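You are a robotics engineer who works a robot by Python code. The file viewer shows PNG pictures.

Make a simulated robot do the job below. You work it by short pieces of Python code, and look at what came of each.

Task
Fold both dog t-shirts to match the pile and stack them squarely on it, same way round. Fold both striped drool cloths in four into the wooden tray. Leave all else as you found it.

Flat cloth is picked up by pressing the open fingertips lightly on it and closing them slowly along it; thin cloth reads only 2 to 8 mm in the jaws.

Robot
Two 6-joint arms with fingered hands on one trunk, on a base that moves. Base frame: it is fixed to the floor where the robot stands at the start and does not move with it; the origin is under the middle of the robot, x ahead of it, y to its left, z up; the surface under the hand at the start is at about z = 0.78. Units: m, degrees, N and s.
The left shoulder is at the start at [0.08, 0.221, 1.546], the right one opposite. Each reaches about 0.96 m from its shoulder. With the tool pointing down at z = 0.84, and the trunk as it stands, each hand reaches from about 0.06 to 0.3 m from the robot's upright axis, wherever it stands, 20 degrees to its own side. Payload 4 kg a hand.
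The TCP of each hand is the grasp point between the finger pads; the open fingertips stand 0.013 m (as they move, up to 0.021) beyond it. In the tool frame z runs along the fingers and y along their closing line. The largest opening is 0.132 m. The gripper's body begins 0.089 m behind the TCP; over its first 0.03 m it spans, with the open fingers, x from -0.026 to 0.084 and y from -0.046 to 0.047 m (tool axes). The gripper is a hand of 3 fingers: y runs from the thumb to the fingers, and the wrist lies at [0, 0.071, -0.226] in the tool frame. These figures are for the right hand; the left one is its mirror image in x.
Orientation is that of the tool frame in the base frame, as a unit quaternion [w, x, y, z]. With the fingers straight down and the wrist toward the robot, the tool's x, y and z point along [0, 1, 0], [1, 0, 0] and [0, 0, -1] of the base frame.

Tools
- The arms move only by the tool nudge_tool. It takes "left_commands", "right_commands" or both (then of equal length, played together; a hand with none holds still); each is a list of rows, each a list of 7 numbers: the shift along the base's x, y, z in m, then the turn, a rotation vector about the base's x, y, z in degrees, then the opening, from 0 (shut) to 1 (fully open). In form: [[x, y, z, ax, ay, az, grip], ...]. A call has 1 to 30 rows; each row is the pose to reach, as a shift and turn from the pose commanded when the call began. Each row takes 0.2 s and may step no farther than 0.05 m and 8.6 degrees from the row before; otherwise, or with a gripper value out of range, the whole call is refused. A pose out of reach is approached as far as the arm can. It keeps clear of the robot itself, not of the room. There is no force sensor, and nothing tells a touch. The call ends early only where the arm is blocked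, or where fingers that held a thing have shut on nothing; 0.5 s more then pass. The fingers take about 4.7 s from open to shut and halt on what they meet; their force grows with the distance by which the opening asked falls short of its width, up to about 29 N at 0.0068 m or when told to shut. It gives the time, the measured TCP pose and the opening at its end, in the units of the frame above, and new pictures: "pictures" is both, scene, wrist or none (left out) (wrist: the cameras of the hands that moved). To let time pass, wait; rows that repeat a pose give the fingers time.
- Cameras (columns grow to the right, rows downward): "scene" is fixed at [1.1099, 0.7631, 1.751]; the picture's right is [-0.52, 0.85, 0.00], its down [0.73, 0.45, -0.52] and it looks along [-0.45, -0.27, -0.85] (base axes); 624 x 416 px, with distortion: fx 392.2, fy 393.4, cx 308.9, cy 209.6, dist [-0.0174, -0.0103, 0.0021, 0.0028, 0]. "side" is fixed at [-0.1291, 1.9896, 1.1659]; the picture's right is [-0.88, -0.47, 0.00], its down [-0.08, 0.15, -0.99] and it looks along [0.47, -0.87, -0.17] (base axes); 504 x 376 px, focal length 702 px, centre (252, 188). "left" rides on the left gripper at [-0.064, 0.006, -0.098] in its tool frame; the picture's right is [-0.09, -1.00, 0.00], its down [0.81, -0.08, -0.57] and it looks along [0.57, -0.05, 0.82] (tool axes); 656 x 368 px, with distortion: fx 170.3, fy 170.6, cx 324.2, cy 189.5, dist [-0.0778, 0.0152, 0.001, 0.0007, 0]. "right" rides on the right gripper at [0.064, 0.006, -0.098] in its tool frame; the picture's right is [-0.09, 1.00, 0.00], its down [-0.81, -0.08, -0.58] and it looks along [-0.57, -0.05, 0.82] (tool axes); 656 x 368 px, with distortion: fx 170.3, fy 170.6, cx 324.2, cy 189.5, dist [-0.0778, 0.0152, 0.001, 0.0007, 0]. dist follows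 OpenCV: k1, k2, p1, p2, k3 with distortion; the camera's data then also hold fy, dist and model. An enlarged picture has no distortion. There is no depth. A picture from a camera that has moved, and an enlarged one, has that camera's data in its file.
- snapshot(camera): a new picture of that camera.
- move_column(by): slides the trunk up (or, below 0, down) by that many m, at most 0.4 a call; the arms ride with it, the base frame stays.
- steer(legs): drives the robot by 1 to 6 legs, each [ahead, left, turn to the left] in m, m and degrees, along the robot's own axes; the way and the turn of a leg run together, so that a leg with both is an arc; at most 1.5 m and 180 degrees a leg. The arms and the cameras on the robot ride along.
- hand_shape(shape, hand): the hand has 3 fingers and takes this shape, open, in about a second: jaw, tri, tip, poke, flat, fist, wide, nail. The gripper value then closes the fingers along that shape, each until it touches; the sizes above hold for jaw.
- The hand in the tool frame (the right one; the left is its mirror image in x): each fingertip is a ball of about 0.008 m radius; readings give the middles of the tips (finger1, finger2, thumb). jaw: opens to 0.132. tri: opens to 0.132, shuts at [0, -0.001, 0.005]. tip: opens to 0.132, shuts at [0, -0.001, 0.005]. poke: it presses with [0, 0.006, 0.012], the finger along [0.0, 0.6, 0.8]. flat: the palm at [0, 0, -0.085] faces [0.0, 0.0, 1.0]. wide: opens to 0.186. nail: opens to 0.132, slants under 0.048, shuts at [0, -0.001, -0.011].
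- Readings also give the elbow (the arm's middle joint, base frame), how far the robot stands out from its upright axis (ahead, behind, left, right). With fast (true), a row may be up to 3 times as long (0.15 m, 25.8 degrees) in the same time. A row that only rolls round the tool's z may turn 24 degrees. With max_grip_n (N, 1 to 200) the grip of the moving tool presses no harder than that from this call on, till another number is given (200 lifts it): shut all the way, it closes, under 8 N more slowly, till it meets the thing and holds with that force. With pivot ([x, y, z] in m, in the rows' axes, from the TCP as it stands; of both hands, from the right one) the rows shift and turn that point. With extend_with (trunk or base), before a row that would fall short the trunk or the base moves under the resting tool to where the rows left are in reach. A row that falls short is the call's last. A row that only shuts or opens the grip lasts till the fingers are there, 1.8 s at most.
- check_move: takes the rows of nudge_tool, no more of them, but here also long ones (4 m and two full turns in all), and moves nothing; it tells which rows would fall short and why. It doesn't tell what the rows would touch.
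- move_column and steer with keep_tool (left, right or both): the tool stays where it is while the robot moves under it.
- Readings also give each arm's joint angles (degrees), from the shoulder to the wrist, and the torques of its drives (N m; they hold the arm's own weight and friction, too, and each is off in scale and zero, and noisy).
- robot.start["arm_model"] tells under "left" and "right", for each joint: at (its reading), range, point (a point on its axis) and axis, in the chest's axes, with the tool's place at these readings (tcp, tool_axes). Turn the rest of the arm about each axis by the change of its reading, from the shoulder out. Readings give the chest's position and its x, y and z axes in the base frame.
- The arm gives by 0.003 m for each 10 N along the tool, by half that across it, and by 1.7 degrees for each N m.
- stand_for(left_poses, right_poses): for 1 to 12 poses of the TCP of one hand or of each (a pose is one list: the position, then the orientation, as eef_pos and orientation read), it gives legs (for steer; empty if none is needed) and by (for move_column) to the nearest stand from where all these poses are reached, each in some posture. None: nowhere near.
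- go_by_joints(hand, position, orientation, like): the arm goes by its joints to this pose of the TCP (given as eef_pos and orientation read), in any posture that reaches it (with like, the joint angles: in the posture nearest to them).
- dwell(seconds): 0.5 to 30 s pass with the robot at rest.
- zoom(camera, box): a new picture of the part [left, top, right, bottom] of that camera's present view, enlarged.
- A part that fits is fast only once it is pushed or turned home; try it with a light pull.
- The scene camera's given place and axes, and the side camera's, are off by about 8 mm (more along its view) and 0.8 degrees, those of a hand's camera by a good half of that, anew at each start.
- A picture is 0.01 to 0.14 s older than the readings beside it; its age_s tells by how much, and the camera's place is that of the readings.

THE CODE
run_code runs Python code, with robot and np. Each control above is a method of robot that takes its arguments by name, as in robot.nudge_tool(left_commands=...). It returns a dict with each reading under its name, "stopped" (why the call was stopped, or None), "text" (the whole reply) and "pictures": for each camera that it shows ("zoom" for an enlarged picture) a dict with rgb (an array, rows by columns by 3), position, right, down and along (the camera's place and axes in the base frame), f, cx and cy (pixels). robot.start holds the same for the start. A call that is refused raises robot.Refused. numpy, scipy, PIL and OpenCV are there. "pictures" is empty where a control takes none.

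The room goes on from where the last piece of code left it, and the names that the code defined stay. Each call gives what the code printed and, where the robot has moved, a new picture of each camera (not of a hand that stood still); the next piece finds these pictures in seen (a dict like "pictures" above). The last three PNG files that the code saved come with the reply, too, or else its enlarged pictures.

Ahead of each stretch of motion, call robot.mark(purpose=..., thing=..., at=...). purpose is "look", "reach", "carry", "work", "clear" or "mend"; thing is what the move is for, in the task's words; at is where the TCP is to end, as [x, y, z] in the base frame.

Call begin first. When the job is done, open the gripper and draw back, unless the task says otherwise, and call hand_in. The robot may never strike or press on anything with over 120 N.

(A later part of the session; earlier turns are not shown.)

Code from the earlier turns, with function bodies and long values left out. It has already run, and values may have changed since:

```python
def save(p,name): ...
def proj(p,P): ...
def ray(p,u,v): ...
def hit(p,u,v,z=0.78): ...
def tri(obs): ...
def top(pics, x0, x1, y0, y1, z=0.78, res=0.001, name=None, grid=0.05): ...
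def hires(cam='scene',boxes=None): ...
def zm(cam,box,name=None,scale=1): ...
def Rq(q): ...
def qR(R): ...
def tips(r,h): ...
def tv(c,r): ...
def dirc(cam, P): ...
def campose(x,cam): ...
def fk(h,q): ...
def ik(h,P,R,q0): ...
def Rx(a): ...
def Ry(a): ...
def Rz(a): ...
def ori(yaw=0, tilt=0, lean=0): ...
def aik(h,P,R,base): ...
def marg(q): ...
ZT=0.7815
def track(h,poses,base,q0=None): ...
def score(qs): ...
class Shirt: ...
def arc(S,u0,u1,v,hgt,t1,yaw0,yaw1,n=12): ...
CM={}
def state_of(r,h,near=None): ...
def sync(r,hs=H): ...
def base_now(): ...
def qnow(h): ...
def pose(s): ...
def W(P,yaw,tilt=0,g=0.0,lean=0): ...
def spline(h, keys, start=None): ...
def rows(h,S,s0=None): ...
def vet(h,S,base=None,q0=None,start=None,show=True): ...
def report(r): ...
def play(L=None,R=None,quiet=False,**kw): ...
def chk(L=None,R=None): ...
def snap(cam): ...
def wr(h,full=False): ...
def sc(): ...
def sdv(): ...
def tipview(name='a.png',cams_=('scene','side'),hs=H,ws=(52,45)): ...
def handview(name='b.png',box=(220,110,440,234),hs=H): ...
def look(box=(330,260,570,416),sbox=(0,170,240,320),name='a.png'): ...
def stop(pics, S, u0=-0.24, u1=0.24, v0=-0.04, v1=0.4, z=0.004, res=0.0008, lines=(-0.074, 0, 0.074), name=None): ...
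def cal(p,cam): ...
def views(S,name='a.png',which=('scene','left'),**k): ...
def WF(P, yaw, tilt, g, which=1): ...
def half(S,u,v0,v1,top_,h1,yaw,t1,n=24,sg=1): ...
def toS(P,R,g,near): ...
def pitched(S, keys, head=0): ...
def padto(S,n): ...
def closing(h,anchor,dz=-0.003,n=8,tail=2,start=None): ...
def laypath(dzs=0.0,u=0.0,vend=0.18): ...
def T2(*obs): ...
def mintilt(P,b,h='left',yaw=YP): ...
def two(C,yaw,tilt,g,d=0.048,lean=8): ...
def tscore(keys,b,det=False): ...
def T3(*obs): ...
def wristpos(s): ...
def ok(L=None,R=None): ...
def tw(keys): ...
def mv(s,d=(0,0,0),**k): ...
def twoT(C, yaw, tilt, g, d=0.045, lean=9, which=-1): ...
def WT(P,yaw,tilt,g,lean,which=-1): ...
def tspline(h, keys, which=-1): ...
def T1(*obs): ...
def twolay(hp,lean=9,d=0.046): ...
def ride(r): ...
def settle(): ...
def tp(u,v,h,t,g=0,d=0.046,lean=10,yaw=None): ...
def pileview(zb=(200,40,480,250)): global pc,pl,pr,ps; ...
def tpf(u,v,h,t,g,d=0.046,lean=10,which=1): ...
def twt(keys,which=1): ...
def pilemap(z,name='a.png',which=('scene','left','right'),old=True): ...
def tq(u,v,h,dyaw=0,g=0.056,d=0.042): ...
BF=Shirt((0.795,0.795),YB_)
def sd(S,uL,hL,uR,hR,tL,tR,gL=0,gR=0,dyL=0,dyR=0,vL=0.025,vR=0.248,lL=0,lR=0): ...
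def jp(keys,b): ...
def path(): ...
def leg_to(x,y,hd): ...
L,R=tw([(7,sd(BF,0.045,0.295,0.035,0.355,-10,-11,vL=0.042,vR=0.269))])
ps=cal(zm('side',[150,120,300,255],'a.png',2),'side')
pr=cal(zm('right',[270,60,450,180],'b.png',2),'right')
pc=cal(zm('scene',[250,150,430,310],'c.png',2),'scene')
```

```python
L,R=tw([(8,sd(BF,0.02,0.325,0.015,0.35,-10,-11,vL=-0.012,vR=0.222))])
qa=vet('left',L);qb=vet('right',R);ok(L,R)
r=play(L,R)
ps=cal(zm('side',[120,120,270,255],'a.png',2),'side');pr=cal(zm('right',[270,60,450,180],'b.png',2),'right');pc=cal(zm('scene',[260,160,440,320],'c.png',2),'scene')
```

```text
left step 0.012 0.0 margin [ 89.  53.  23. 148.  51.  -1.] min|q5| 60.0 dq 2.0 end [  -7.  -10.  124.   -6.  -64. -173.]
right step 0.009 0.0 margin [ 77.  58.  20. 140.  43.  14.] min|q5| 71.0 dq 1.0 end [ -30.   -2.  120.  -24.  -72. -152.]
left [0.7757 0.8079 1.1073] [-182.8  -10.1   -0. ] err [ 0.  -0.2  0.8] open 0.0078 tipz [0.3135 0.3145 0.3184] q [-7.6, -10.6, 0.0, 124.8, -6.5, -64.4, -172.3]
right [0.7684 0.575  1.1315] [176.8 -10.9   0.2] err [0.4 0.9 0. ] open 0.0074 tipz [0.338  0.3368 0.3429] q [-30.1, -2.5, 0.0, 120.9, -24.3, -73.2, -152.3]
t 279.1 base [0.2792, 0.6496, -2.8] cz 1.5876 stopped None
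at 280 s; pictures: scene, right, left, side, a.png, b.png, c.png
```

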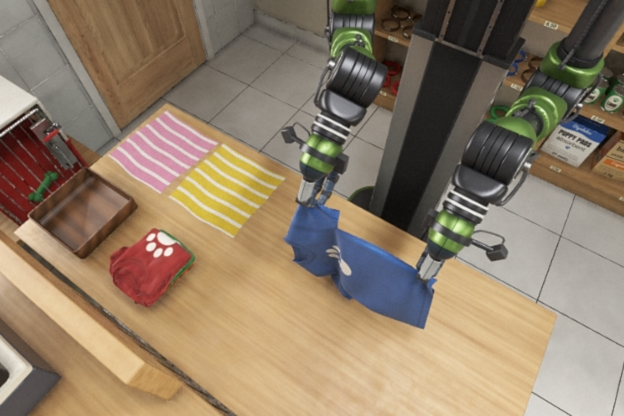

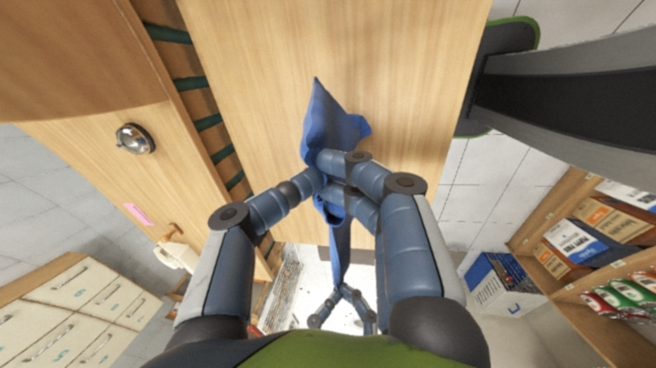

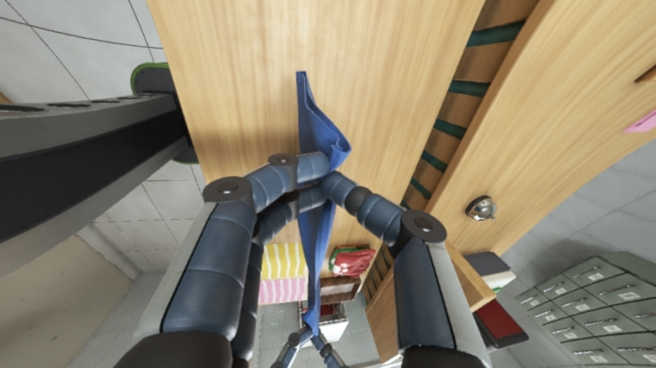

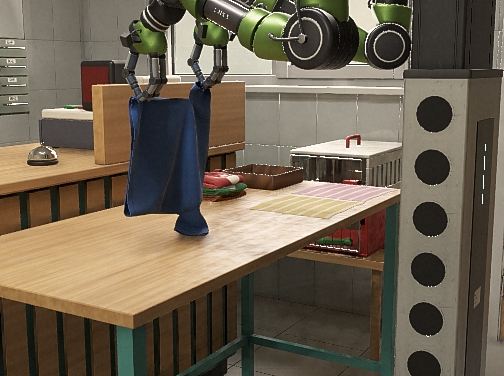

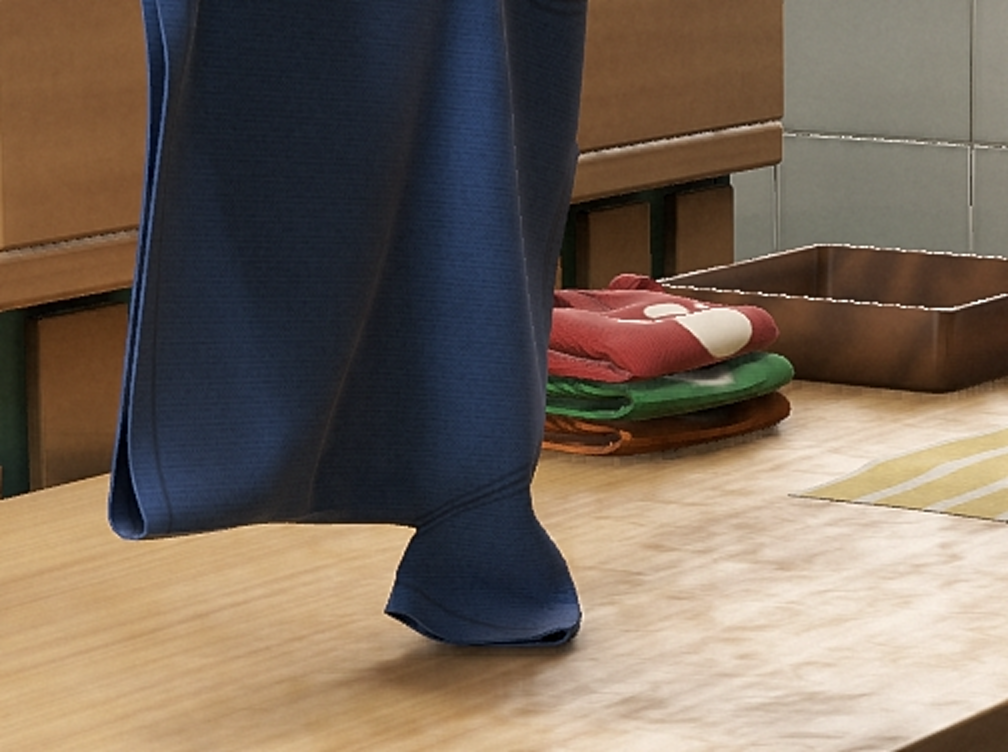

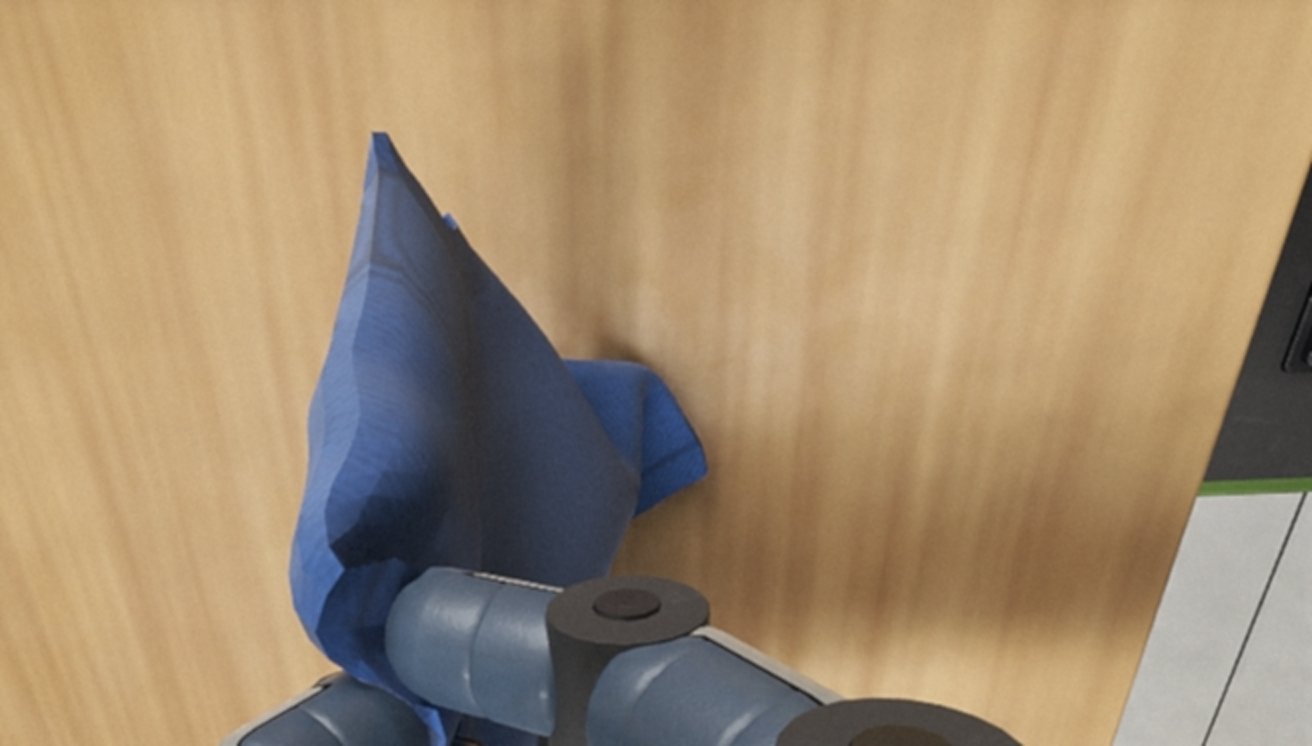

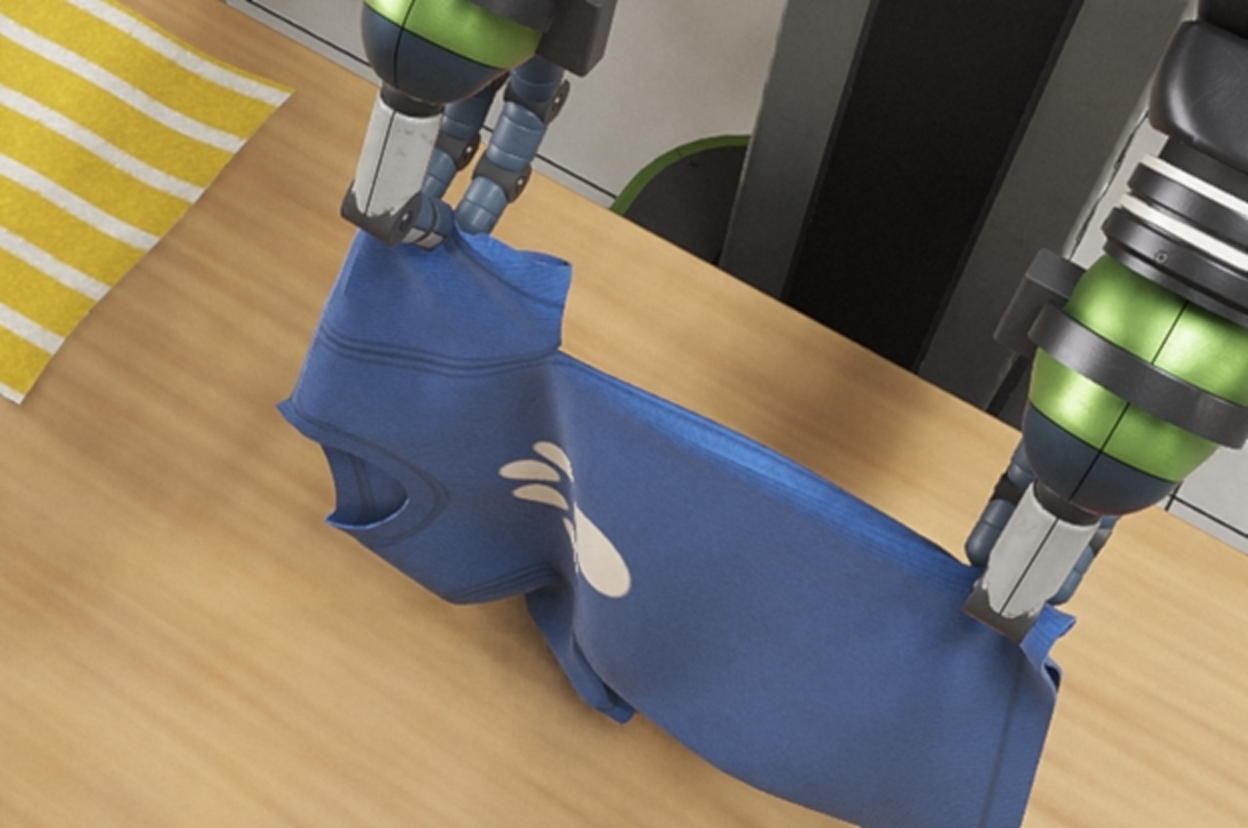

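```python
robot.mark(purpose='work',thing='blue dog t-shirt, lay it print down',at=BF.P(-0.07,0.20,0.25).tolist())
L,R=tw([(3,sd(BF,0.003,0.305,-0.003,0.332,-8,-9,vL=-0.018,vR=0.215,dyL=6)),(11,sd(BF,-0.06,0.205,-0.07,0.255,-3,-3,vL=-0.035,vR=0.194,dyL=14))])
qa=vet('left',L);qb=vet('right',R);ok(L,R)
r=play(L,R)
ps=cal(zm('side',[80,130,250,270],'a.png',2),'side');pr=cal(zm('right',[270,50,480,190],'b.png',2),'right');pc=cal(zm('scene',[240,190,430,350],'c.png',2),'scene')
```

```text
left step 0.02 2.7 margin [100.  56.  23. 148.  51.  -1.] min|q5| 54.0 dq 5.0 end [  -5.    4.   91.  -16.  -54. -157.]
right step 0.017 1.0 margin [ 77.  64.  27. 140.  43.  20.] min|q5| 62.0 dq 4.0 end [ -26.   12.   89.  -20.  -62. -151.]
left [0.8571 0.8271 0.9869] [-169.1   -2.9   -0. ] err [0.3 0.4 0.4] open 0.0078 tipz [0.1939 0.1948 0.1974] q [-5.1, 3.3, 0.0, 92.1, -15.6, -55.0, -157.0]
right [0.8548 0.5982 1.0369] [ 1.768e+02 -3.200e+00 -1.000e-01] err [0.4 0.7 0.4] open 0.0074 tipz [0.2444 0.2431 0.2477] q [-25.8, 11.1, 0.0, 90.6, -19.9, -62.7, -150.9]
t 282.3 base [0.2791, 0.6496, -2.8] cz 1.5876 stopped None
at 283 s; pictures: scene, right, left, side, a.png, b.png, c.png
```

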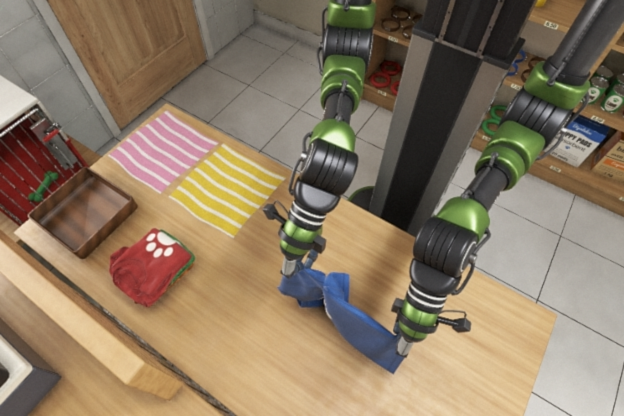

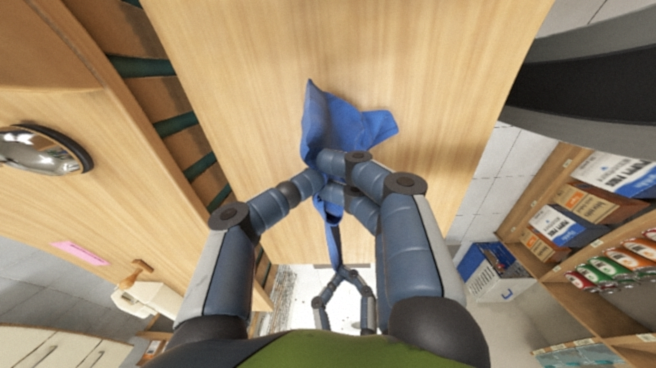

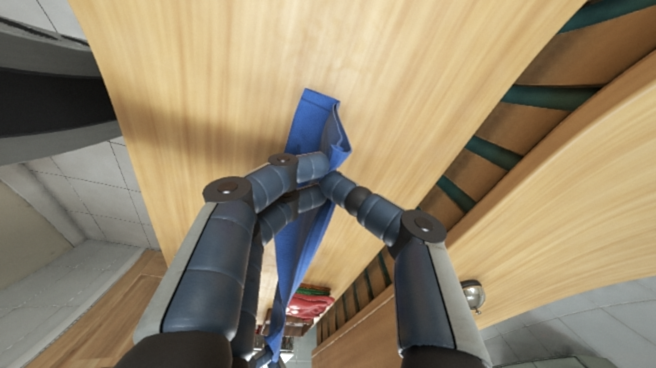

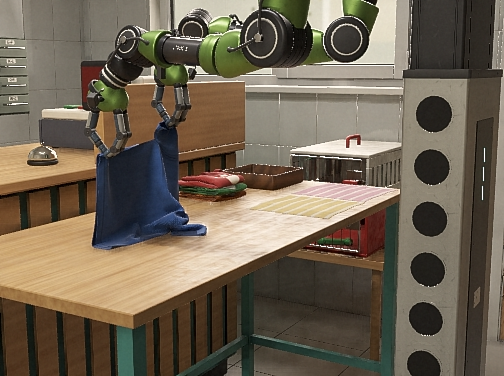

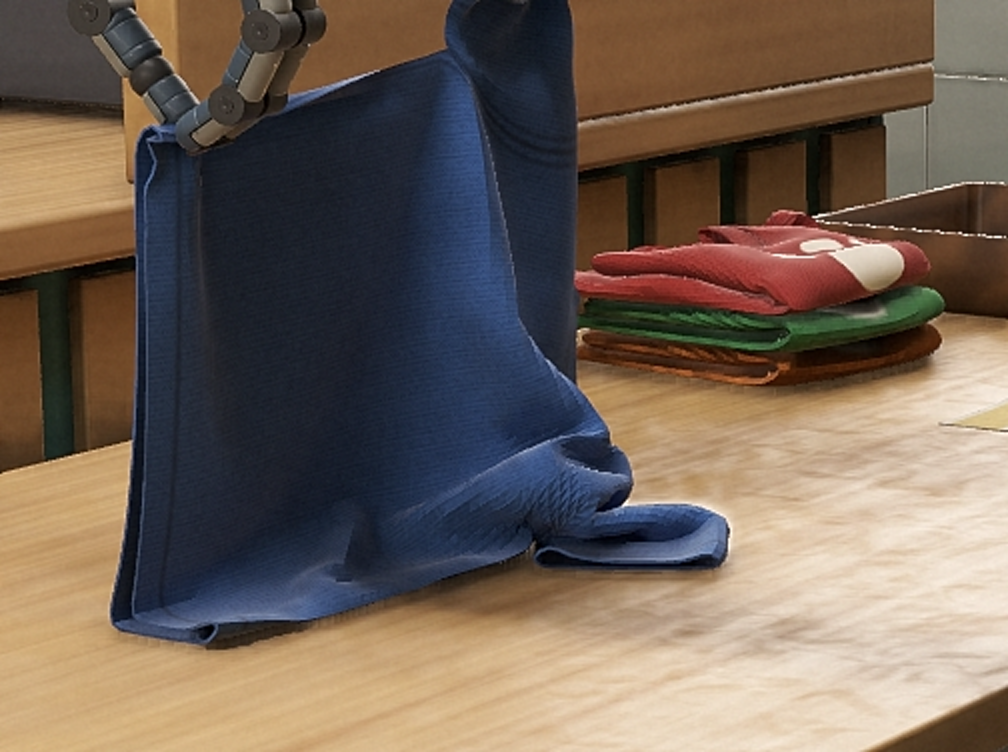

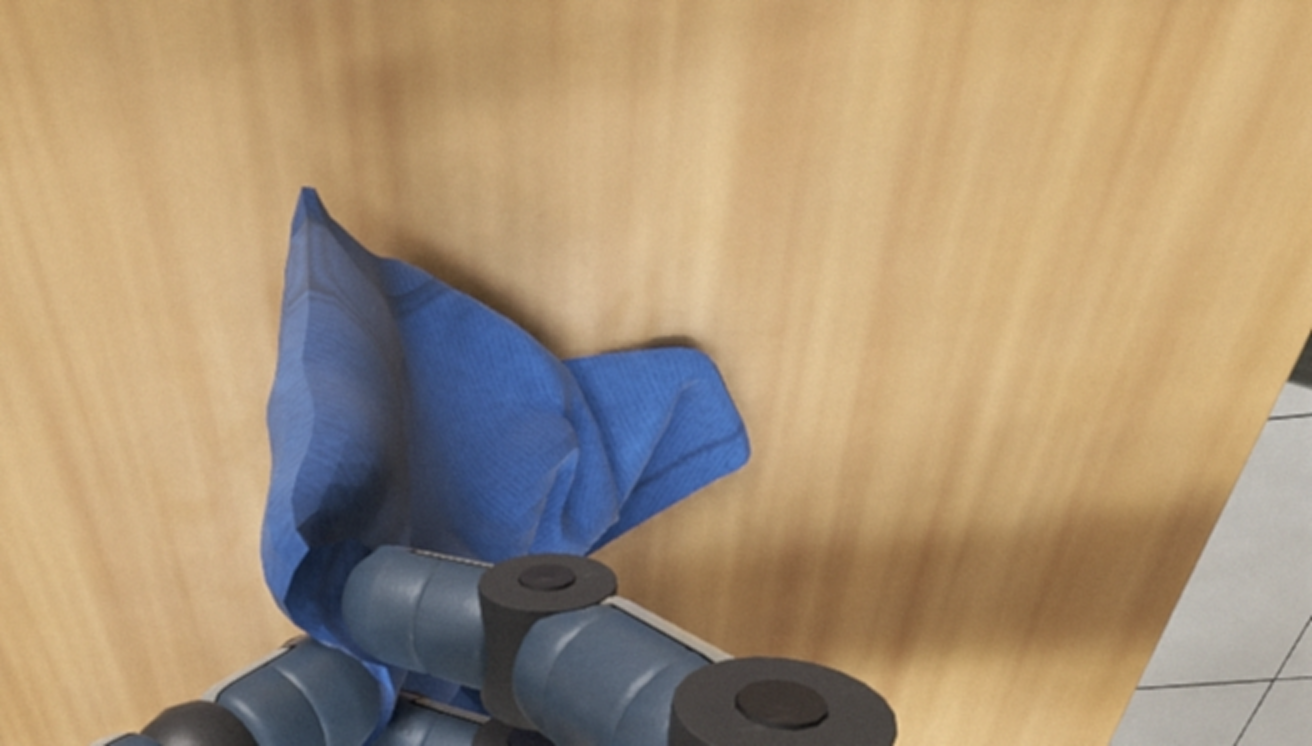

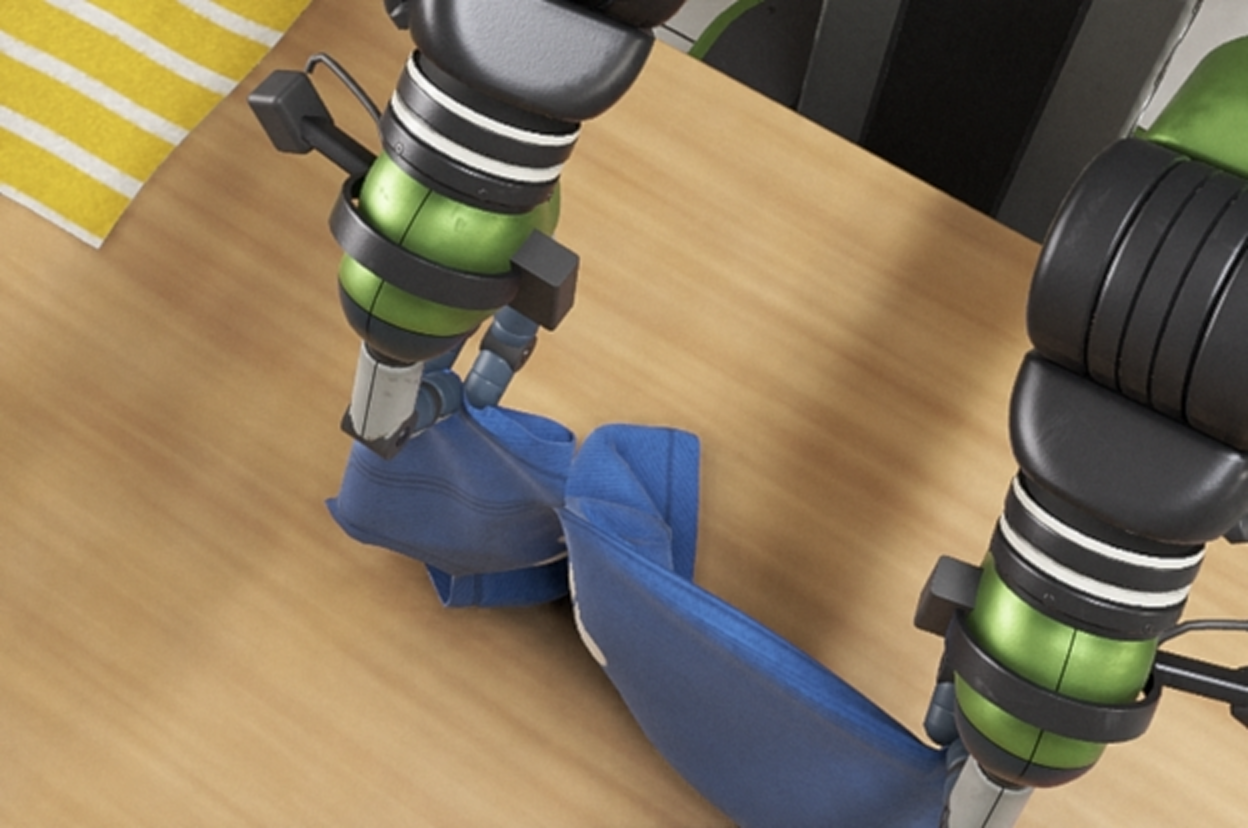

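```python
print('collar A',T3((pc,328,500),(pr,308,188)))
print('armpit A',T3((pc,565,508),(ps,447,52)))
print('sleeve B top tip',T3((pc,697,432),(pr,748,462)),T3((pc,697,432),(ps,722,567)))
print('hem B',hit(ps,103,322,ZT+0.003),'armpit B',hit(ps,266,272,ZT+0.005), 'low tip',hit(ps,269,282,ZT+0.003))
print('collar B?',hit(pc,222,303,ZT+0.02),hit(pc,222,303,ZT+0.05))
pc2=cal(zm('scene',[272,262,352,327],'a.png',2),'scene');pl=cal(zm('left',[220,190,380,368],'b.png',2),'left')
```

```text
collar A (array([0.871, 0.542]), np.float64(0.1), array([0.0001, 0.0001]))
armpit A (array([0.859, 0.653]), np.float64(0.218), array([0.0001, 0.0001]))
sleeve B top tip (array([0.725, 0.657]), np.float64(0.014), array([0.003, 0.003])) (array([0.717, 0.656]), np.float64(0.003), array([0.0001, 0.0001]))
hem B [0.82767486 0.8623637  0.7845    ] armpit B [0.80903941 0.66583514 0.7865    ] low tip [0.79000915 0.68854695 0.7845    ]
collar B? [0.86437634 0.5975235  0.8015    ] [0.87216292 0.60294097 0.8315    ]
at 283 s; pictures: a.png, b.png
```

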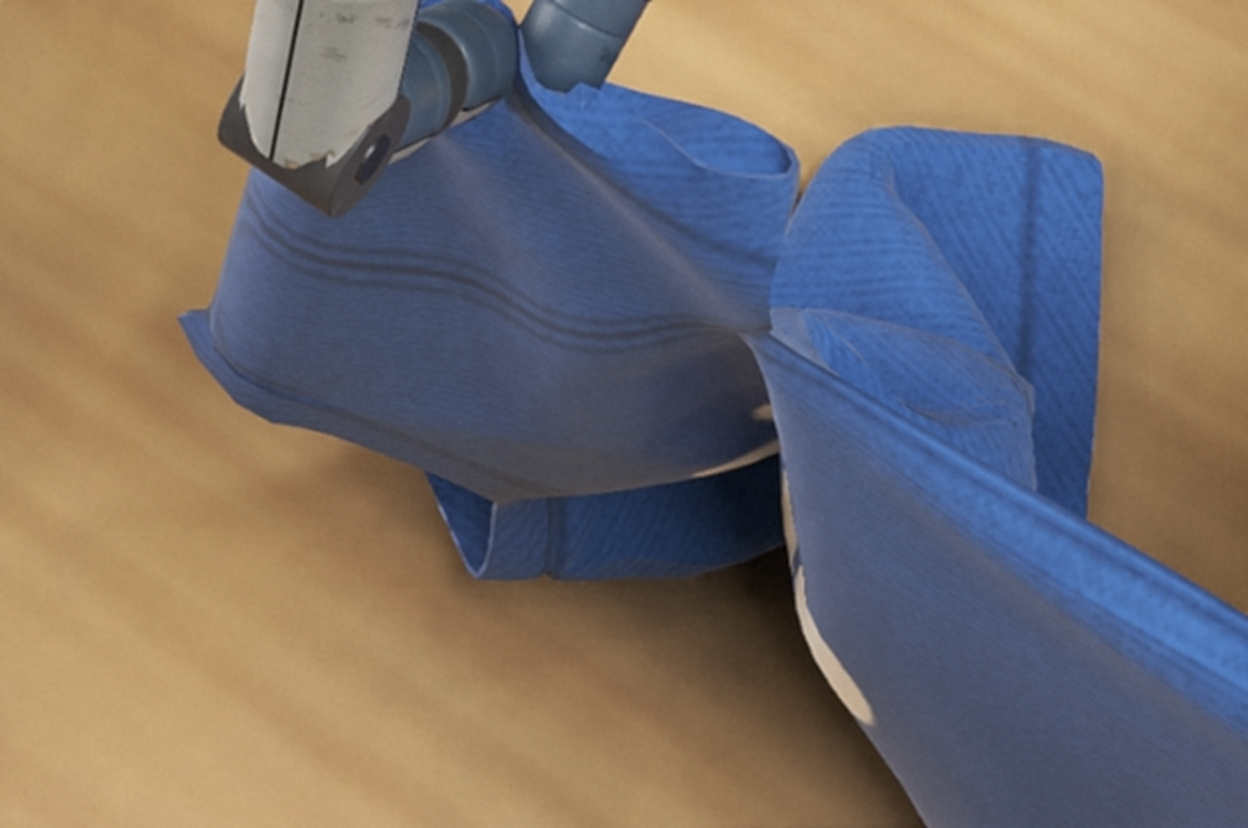

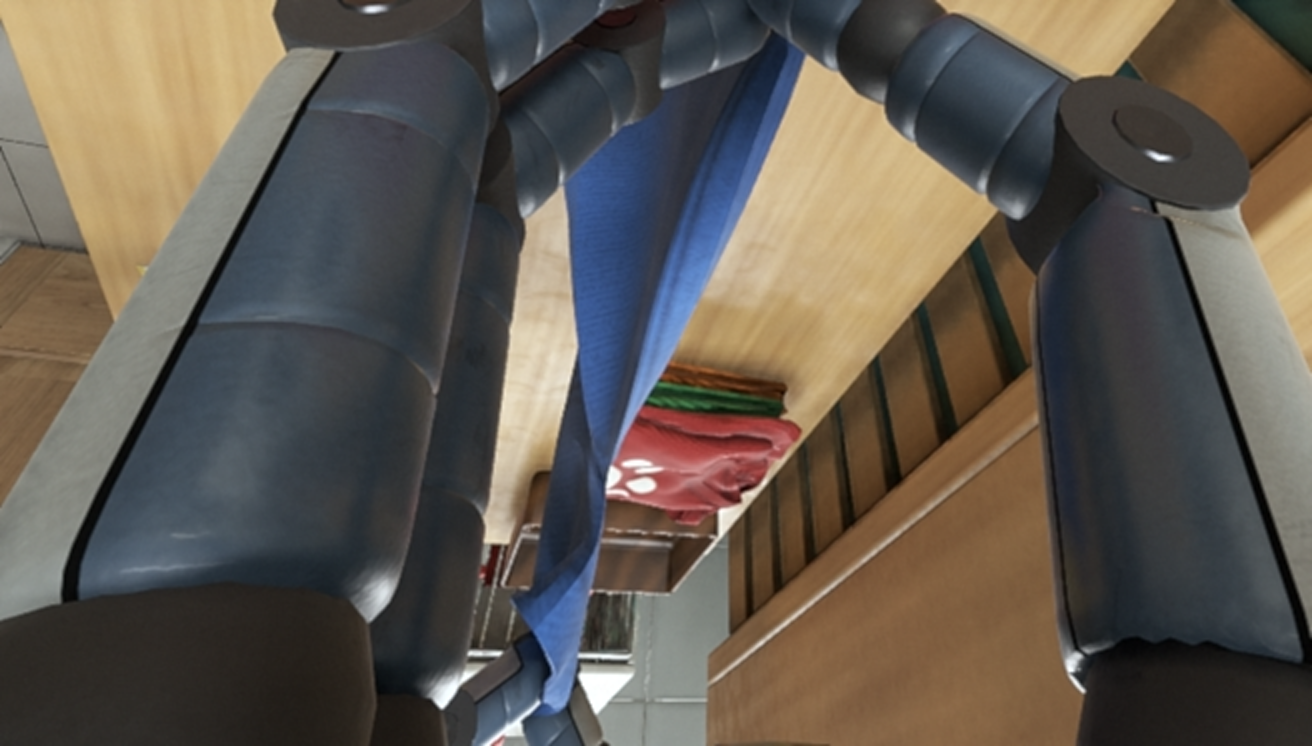

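```python
r=robot.steer(legs=[[0.07,0.10,0]]);ride(r);report(r)
def lay_look(sb=(20,130,200,275),rb=(250,40,490,200),cb=(250,220,450,390)):
    global ps,pr,pc
    ps=cal(zm('side',list(sb),'a.png',2),'side');pr=cal(zm('right',list(rb),'b.png',2),'right');pc=cal(zm('scene',list(cb),'c.png',2),'scene')
lay_look()
```

```text
left [0.9312 0.9218 0.9873] [-1.692e+02 -2.900e+00 -1.000e-01] err [0.3 0.4 0.4] open 0.0078 tipz [0.1943 0.1952 0.1978] q [-5.0, 3.3, 0.0, 92.0, -15.6, -54.9, -157.0]
right [0.9287 0.6927 1.0373] [176.8  -3.   -0. ] err [0.4 0.7 0.4] open 0.0074 tipz [0.2449 0.2435 0.2481] q [-25.8, 11.3, 0.0, 90.3, -19.7, -63.1, -151.1]
t 285.0 base [0.3587, 0.7423, -2.9] cz 1.5877 stopped None
at 286 s; pictures: scene, right, left, side, a.png, b.png, c.png
```

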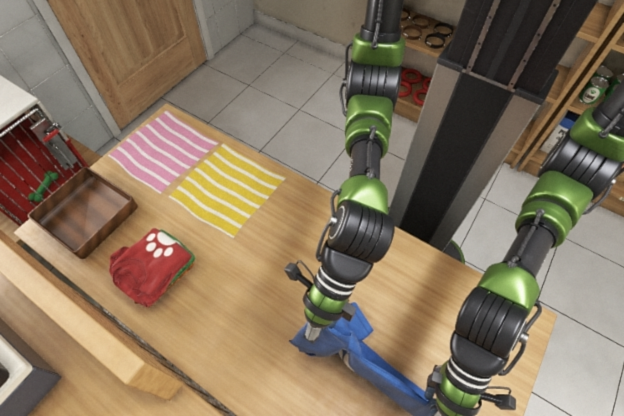

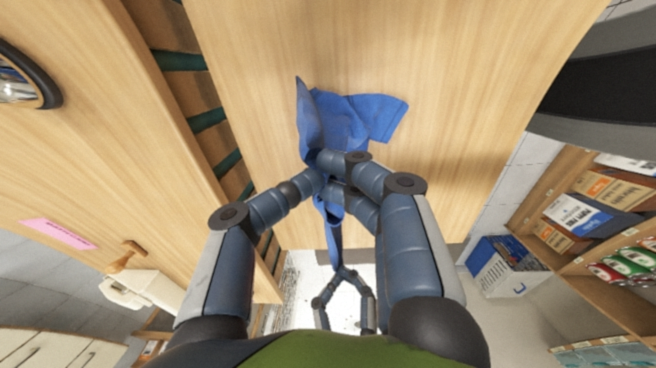

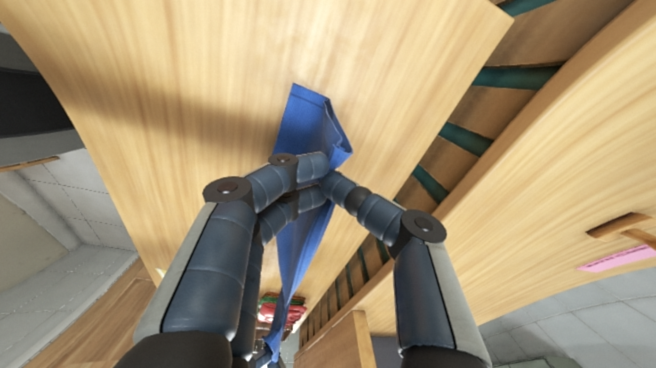

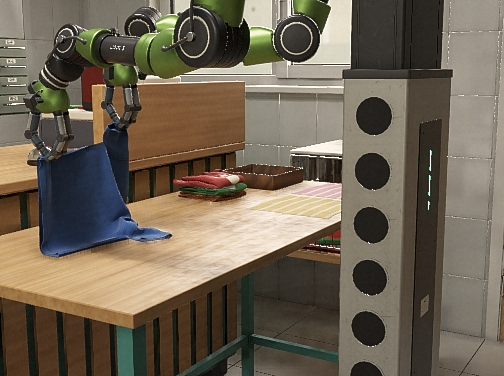

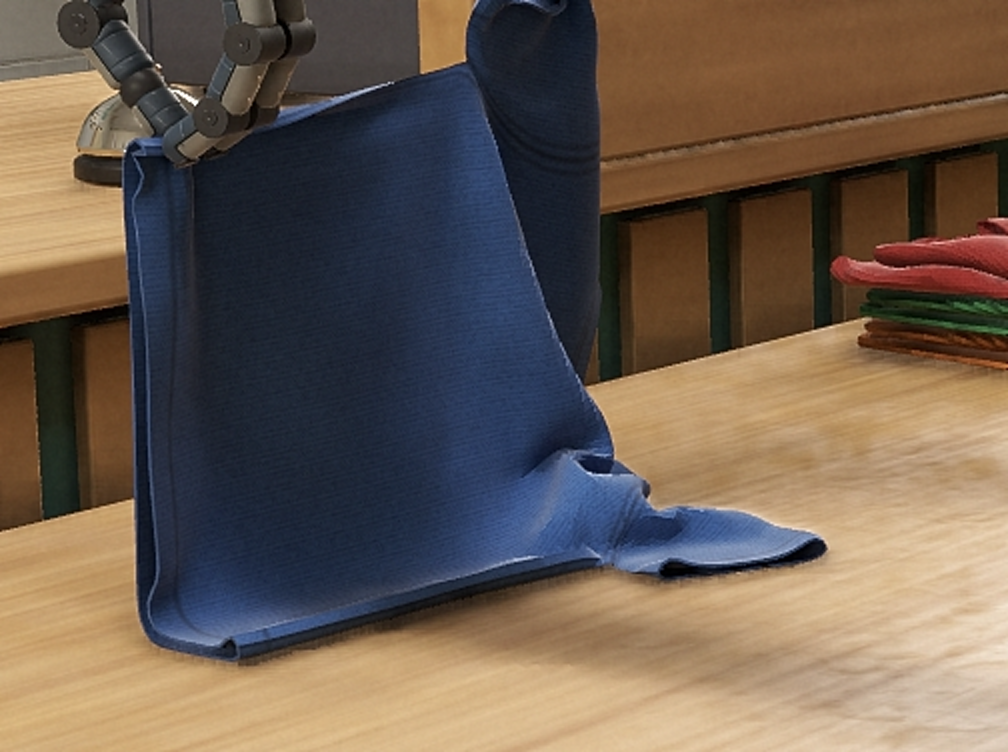

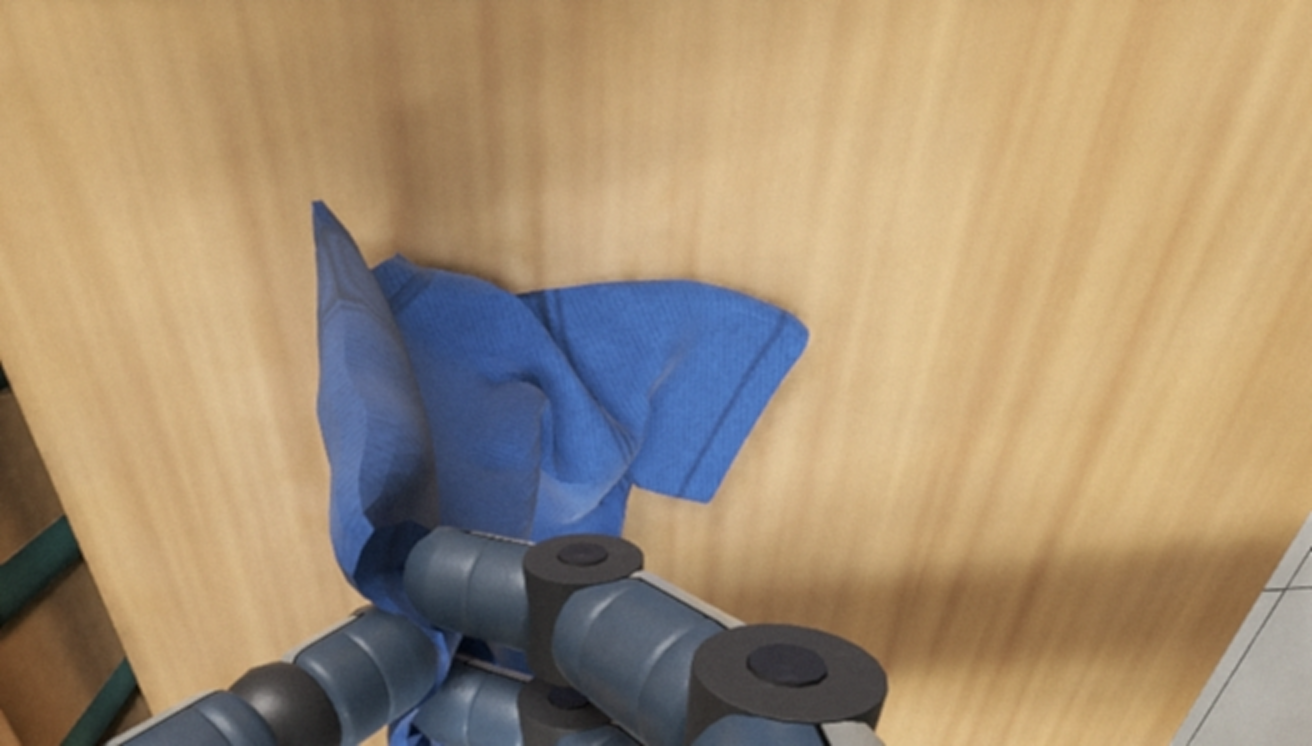

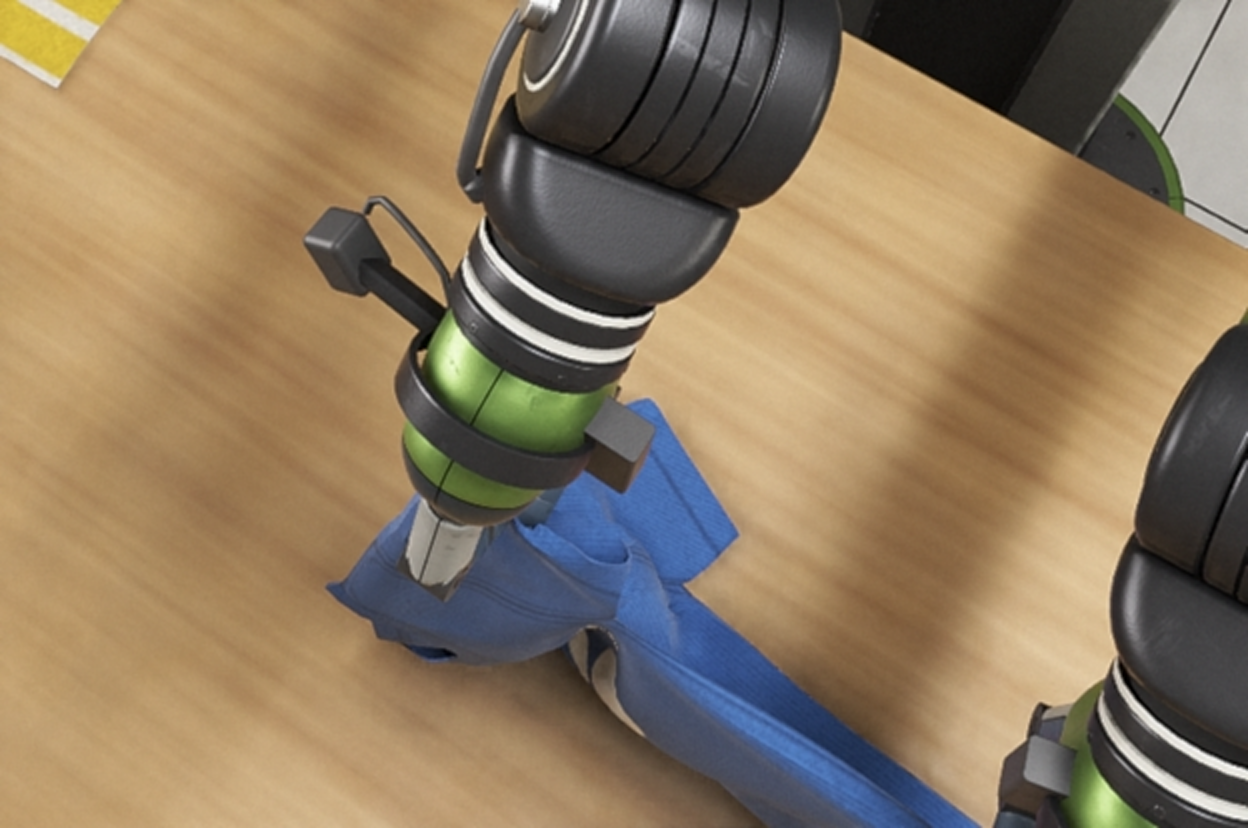

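```python
print(BF.uv(CM['left']),BF.uv(CM['right']))
keys=[(8,sd(BF,-0.215,0.14,-0.225,0.195,-5,-3,vL=-0.148,vR=0.078,dyL=16))]
for b in [(0.455,0.77,-3,1.5876),(0.455,0.77,-3,1.53)]:
    print(tscore([(CM['left'],CM['right']),keys[0][1]],b,True),tscore([keys[0][1],sd(BF,-0.24,0.05,-0.25,0.115,-5,-3,vL=-0.148,vR=0.075,dyL=16),sd(BF,-0.22,0.026,-0.17,0.04,-20,-20,vL=-0.148,vR=0.075,dyL=10)],b,True))
```

```text
[-0.1288703  -0.13356866] [-0.13868141  0.09564186]
[(array([ 95.,  55.,  41., 139.,  58.,  23.]), np.float64(44.0), array([-149., -144.])), (array([ 79.,  62.,  39., 143.,  49.,  22.]), np.float64(53.0), array([-150., -148.]))] [(array([98., 68., 46., 63., 71., 28.]), np.float64(17.0), array([-144.,  -68.])), (array([73., 70., 53., 80., 62., 24.]), np.float64(27.0), array([-148.,  -79.]))]
[(array([ 95.,  56.,  32., 143.,  49.,  19.]), np.float64(53.0), array([-153., -149.])), (array([ 79.,  64.,  32., 144.,  40.,  19.]), np.float64(62.0), array([-153., -152.]))] [(array([ 98.,  66.,  55., 103.,  62.,  23.]), np.float64(19.0), array([-149., -111.])), (array([ 73.,  65.,  55., 100.,  53.,  20.]), np.float64(32.0), array([-152., -102.]))]
at 286 s; pictures: none, as the robot has not moved
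```

```python
r=robot.steer(legs=[leg_to(0.452,0.768,-2.9)],keep_tool='both');ride(r);report(r)
L,R=tw([(8,sd(BF,-0.215,0.135,-0.225,0.19,-5,-3,vL=-0.152,vR=0.075,dyL=14))])
qa=vet('left',L);qb=vet('right',R);ok(L,R)
r=play(L,R)
lay_look(sb=(0,140,180,275),cb=(240,250,440,416))
```

```text
left [0.9308 0.9224 0.9871] [-169.1   -2.9   -0. ] err [0.3 0.4 0.4] open 0.0078 tipz [0.1941 0.195  0.1976] q [-11.9, -9.8, 0.0, 105.8, -20.5, -57.7, -149.4]
right [0.9282 0.6935 1.0369] [176.8  -3.   -0. ] err [0.4 0.7 0.4] open 0.0074 tipz [0.2445 0.2431 0.2477] q [-27.8, -3.1, 0.0, 107.5, -20.6, -66.3, -150.1]
t 289.0 base [0.4513, 0.772, -2.9] cz 1.5876 stopped None
left step 0.021 0.4 margin [ 95.  56.  42. 141.  58.  23.] min|q5| 42.0 dq 5.0 end [  -7.    3.   79.  -23.  -42. -148.]
right step 0.02 0.0 margin [ 79.  63.  40. 143.  49.  22.] min|q5| 52.0 dq 5.0 end [ -25.   10.   81.  -21.  -52. -148.]
left [1.0179 0.9356 0.9171] [-1.692e+02 -4.700e+00  1.000e-01] err [-0.   0.4  0.6] open 0.0078 tipz [0.1238 0.1249 0.1277] q [-7.2, 3.1, 0.0, 80.1, -21.8, -42.4, -148.3]
right [1.0151 0.709  0.9721] [176.8  -3.   -0. ] err [-0.5  1.1  0.6] open 0.0074 tipz [0.1797 0.1783 0.1829] q [-24.9, 9.8, 0.0, 81.5, -21.4, -53.1, -147.8]
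t 291.4 base [0.4514, 0.772, -2.9] cz 1.5876 stopped None
at 292 s; pictures: scene, right, left, side, a.png, b.png, c.png
```

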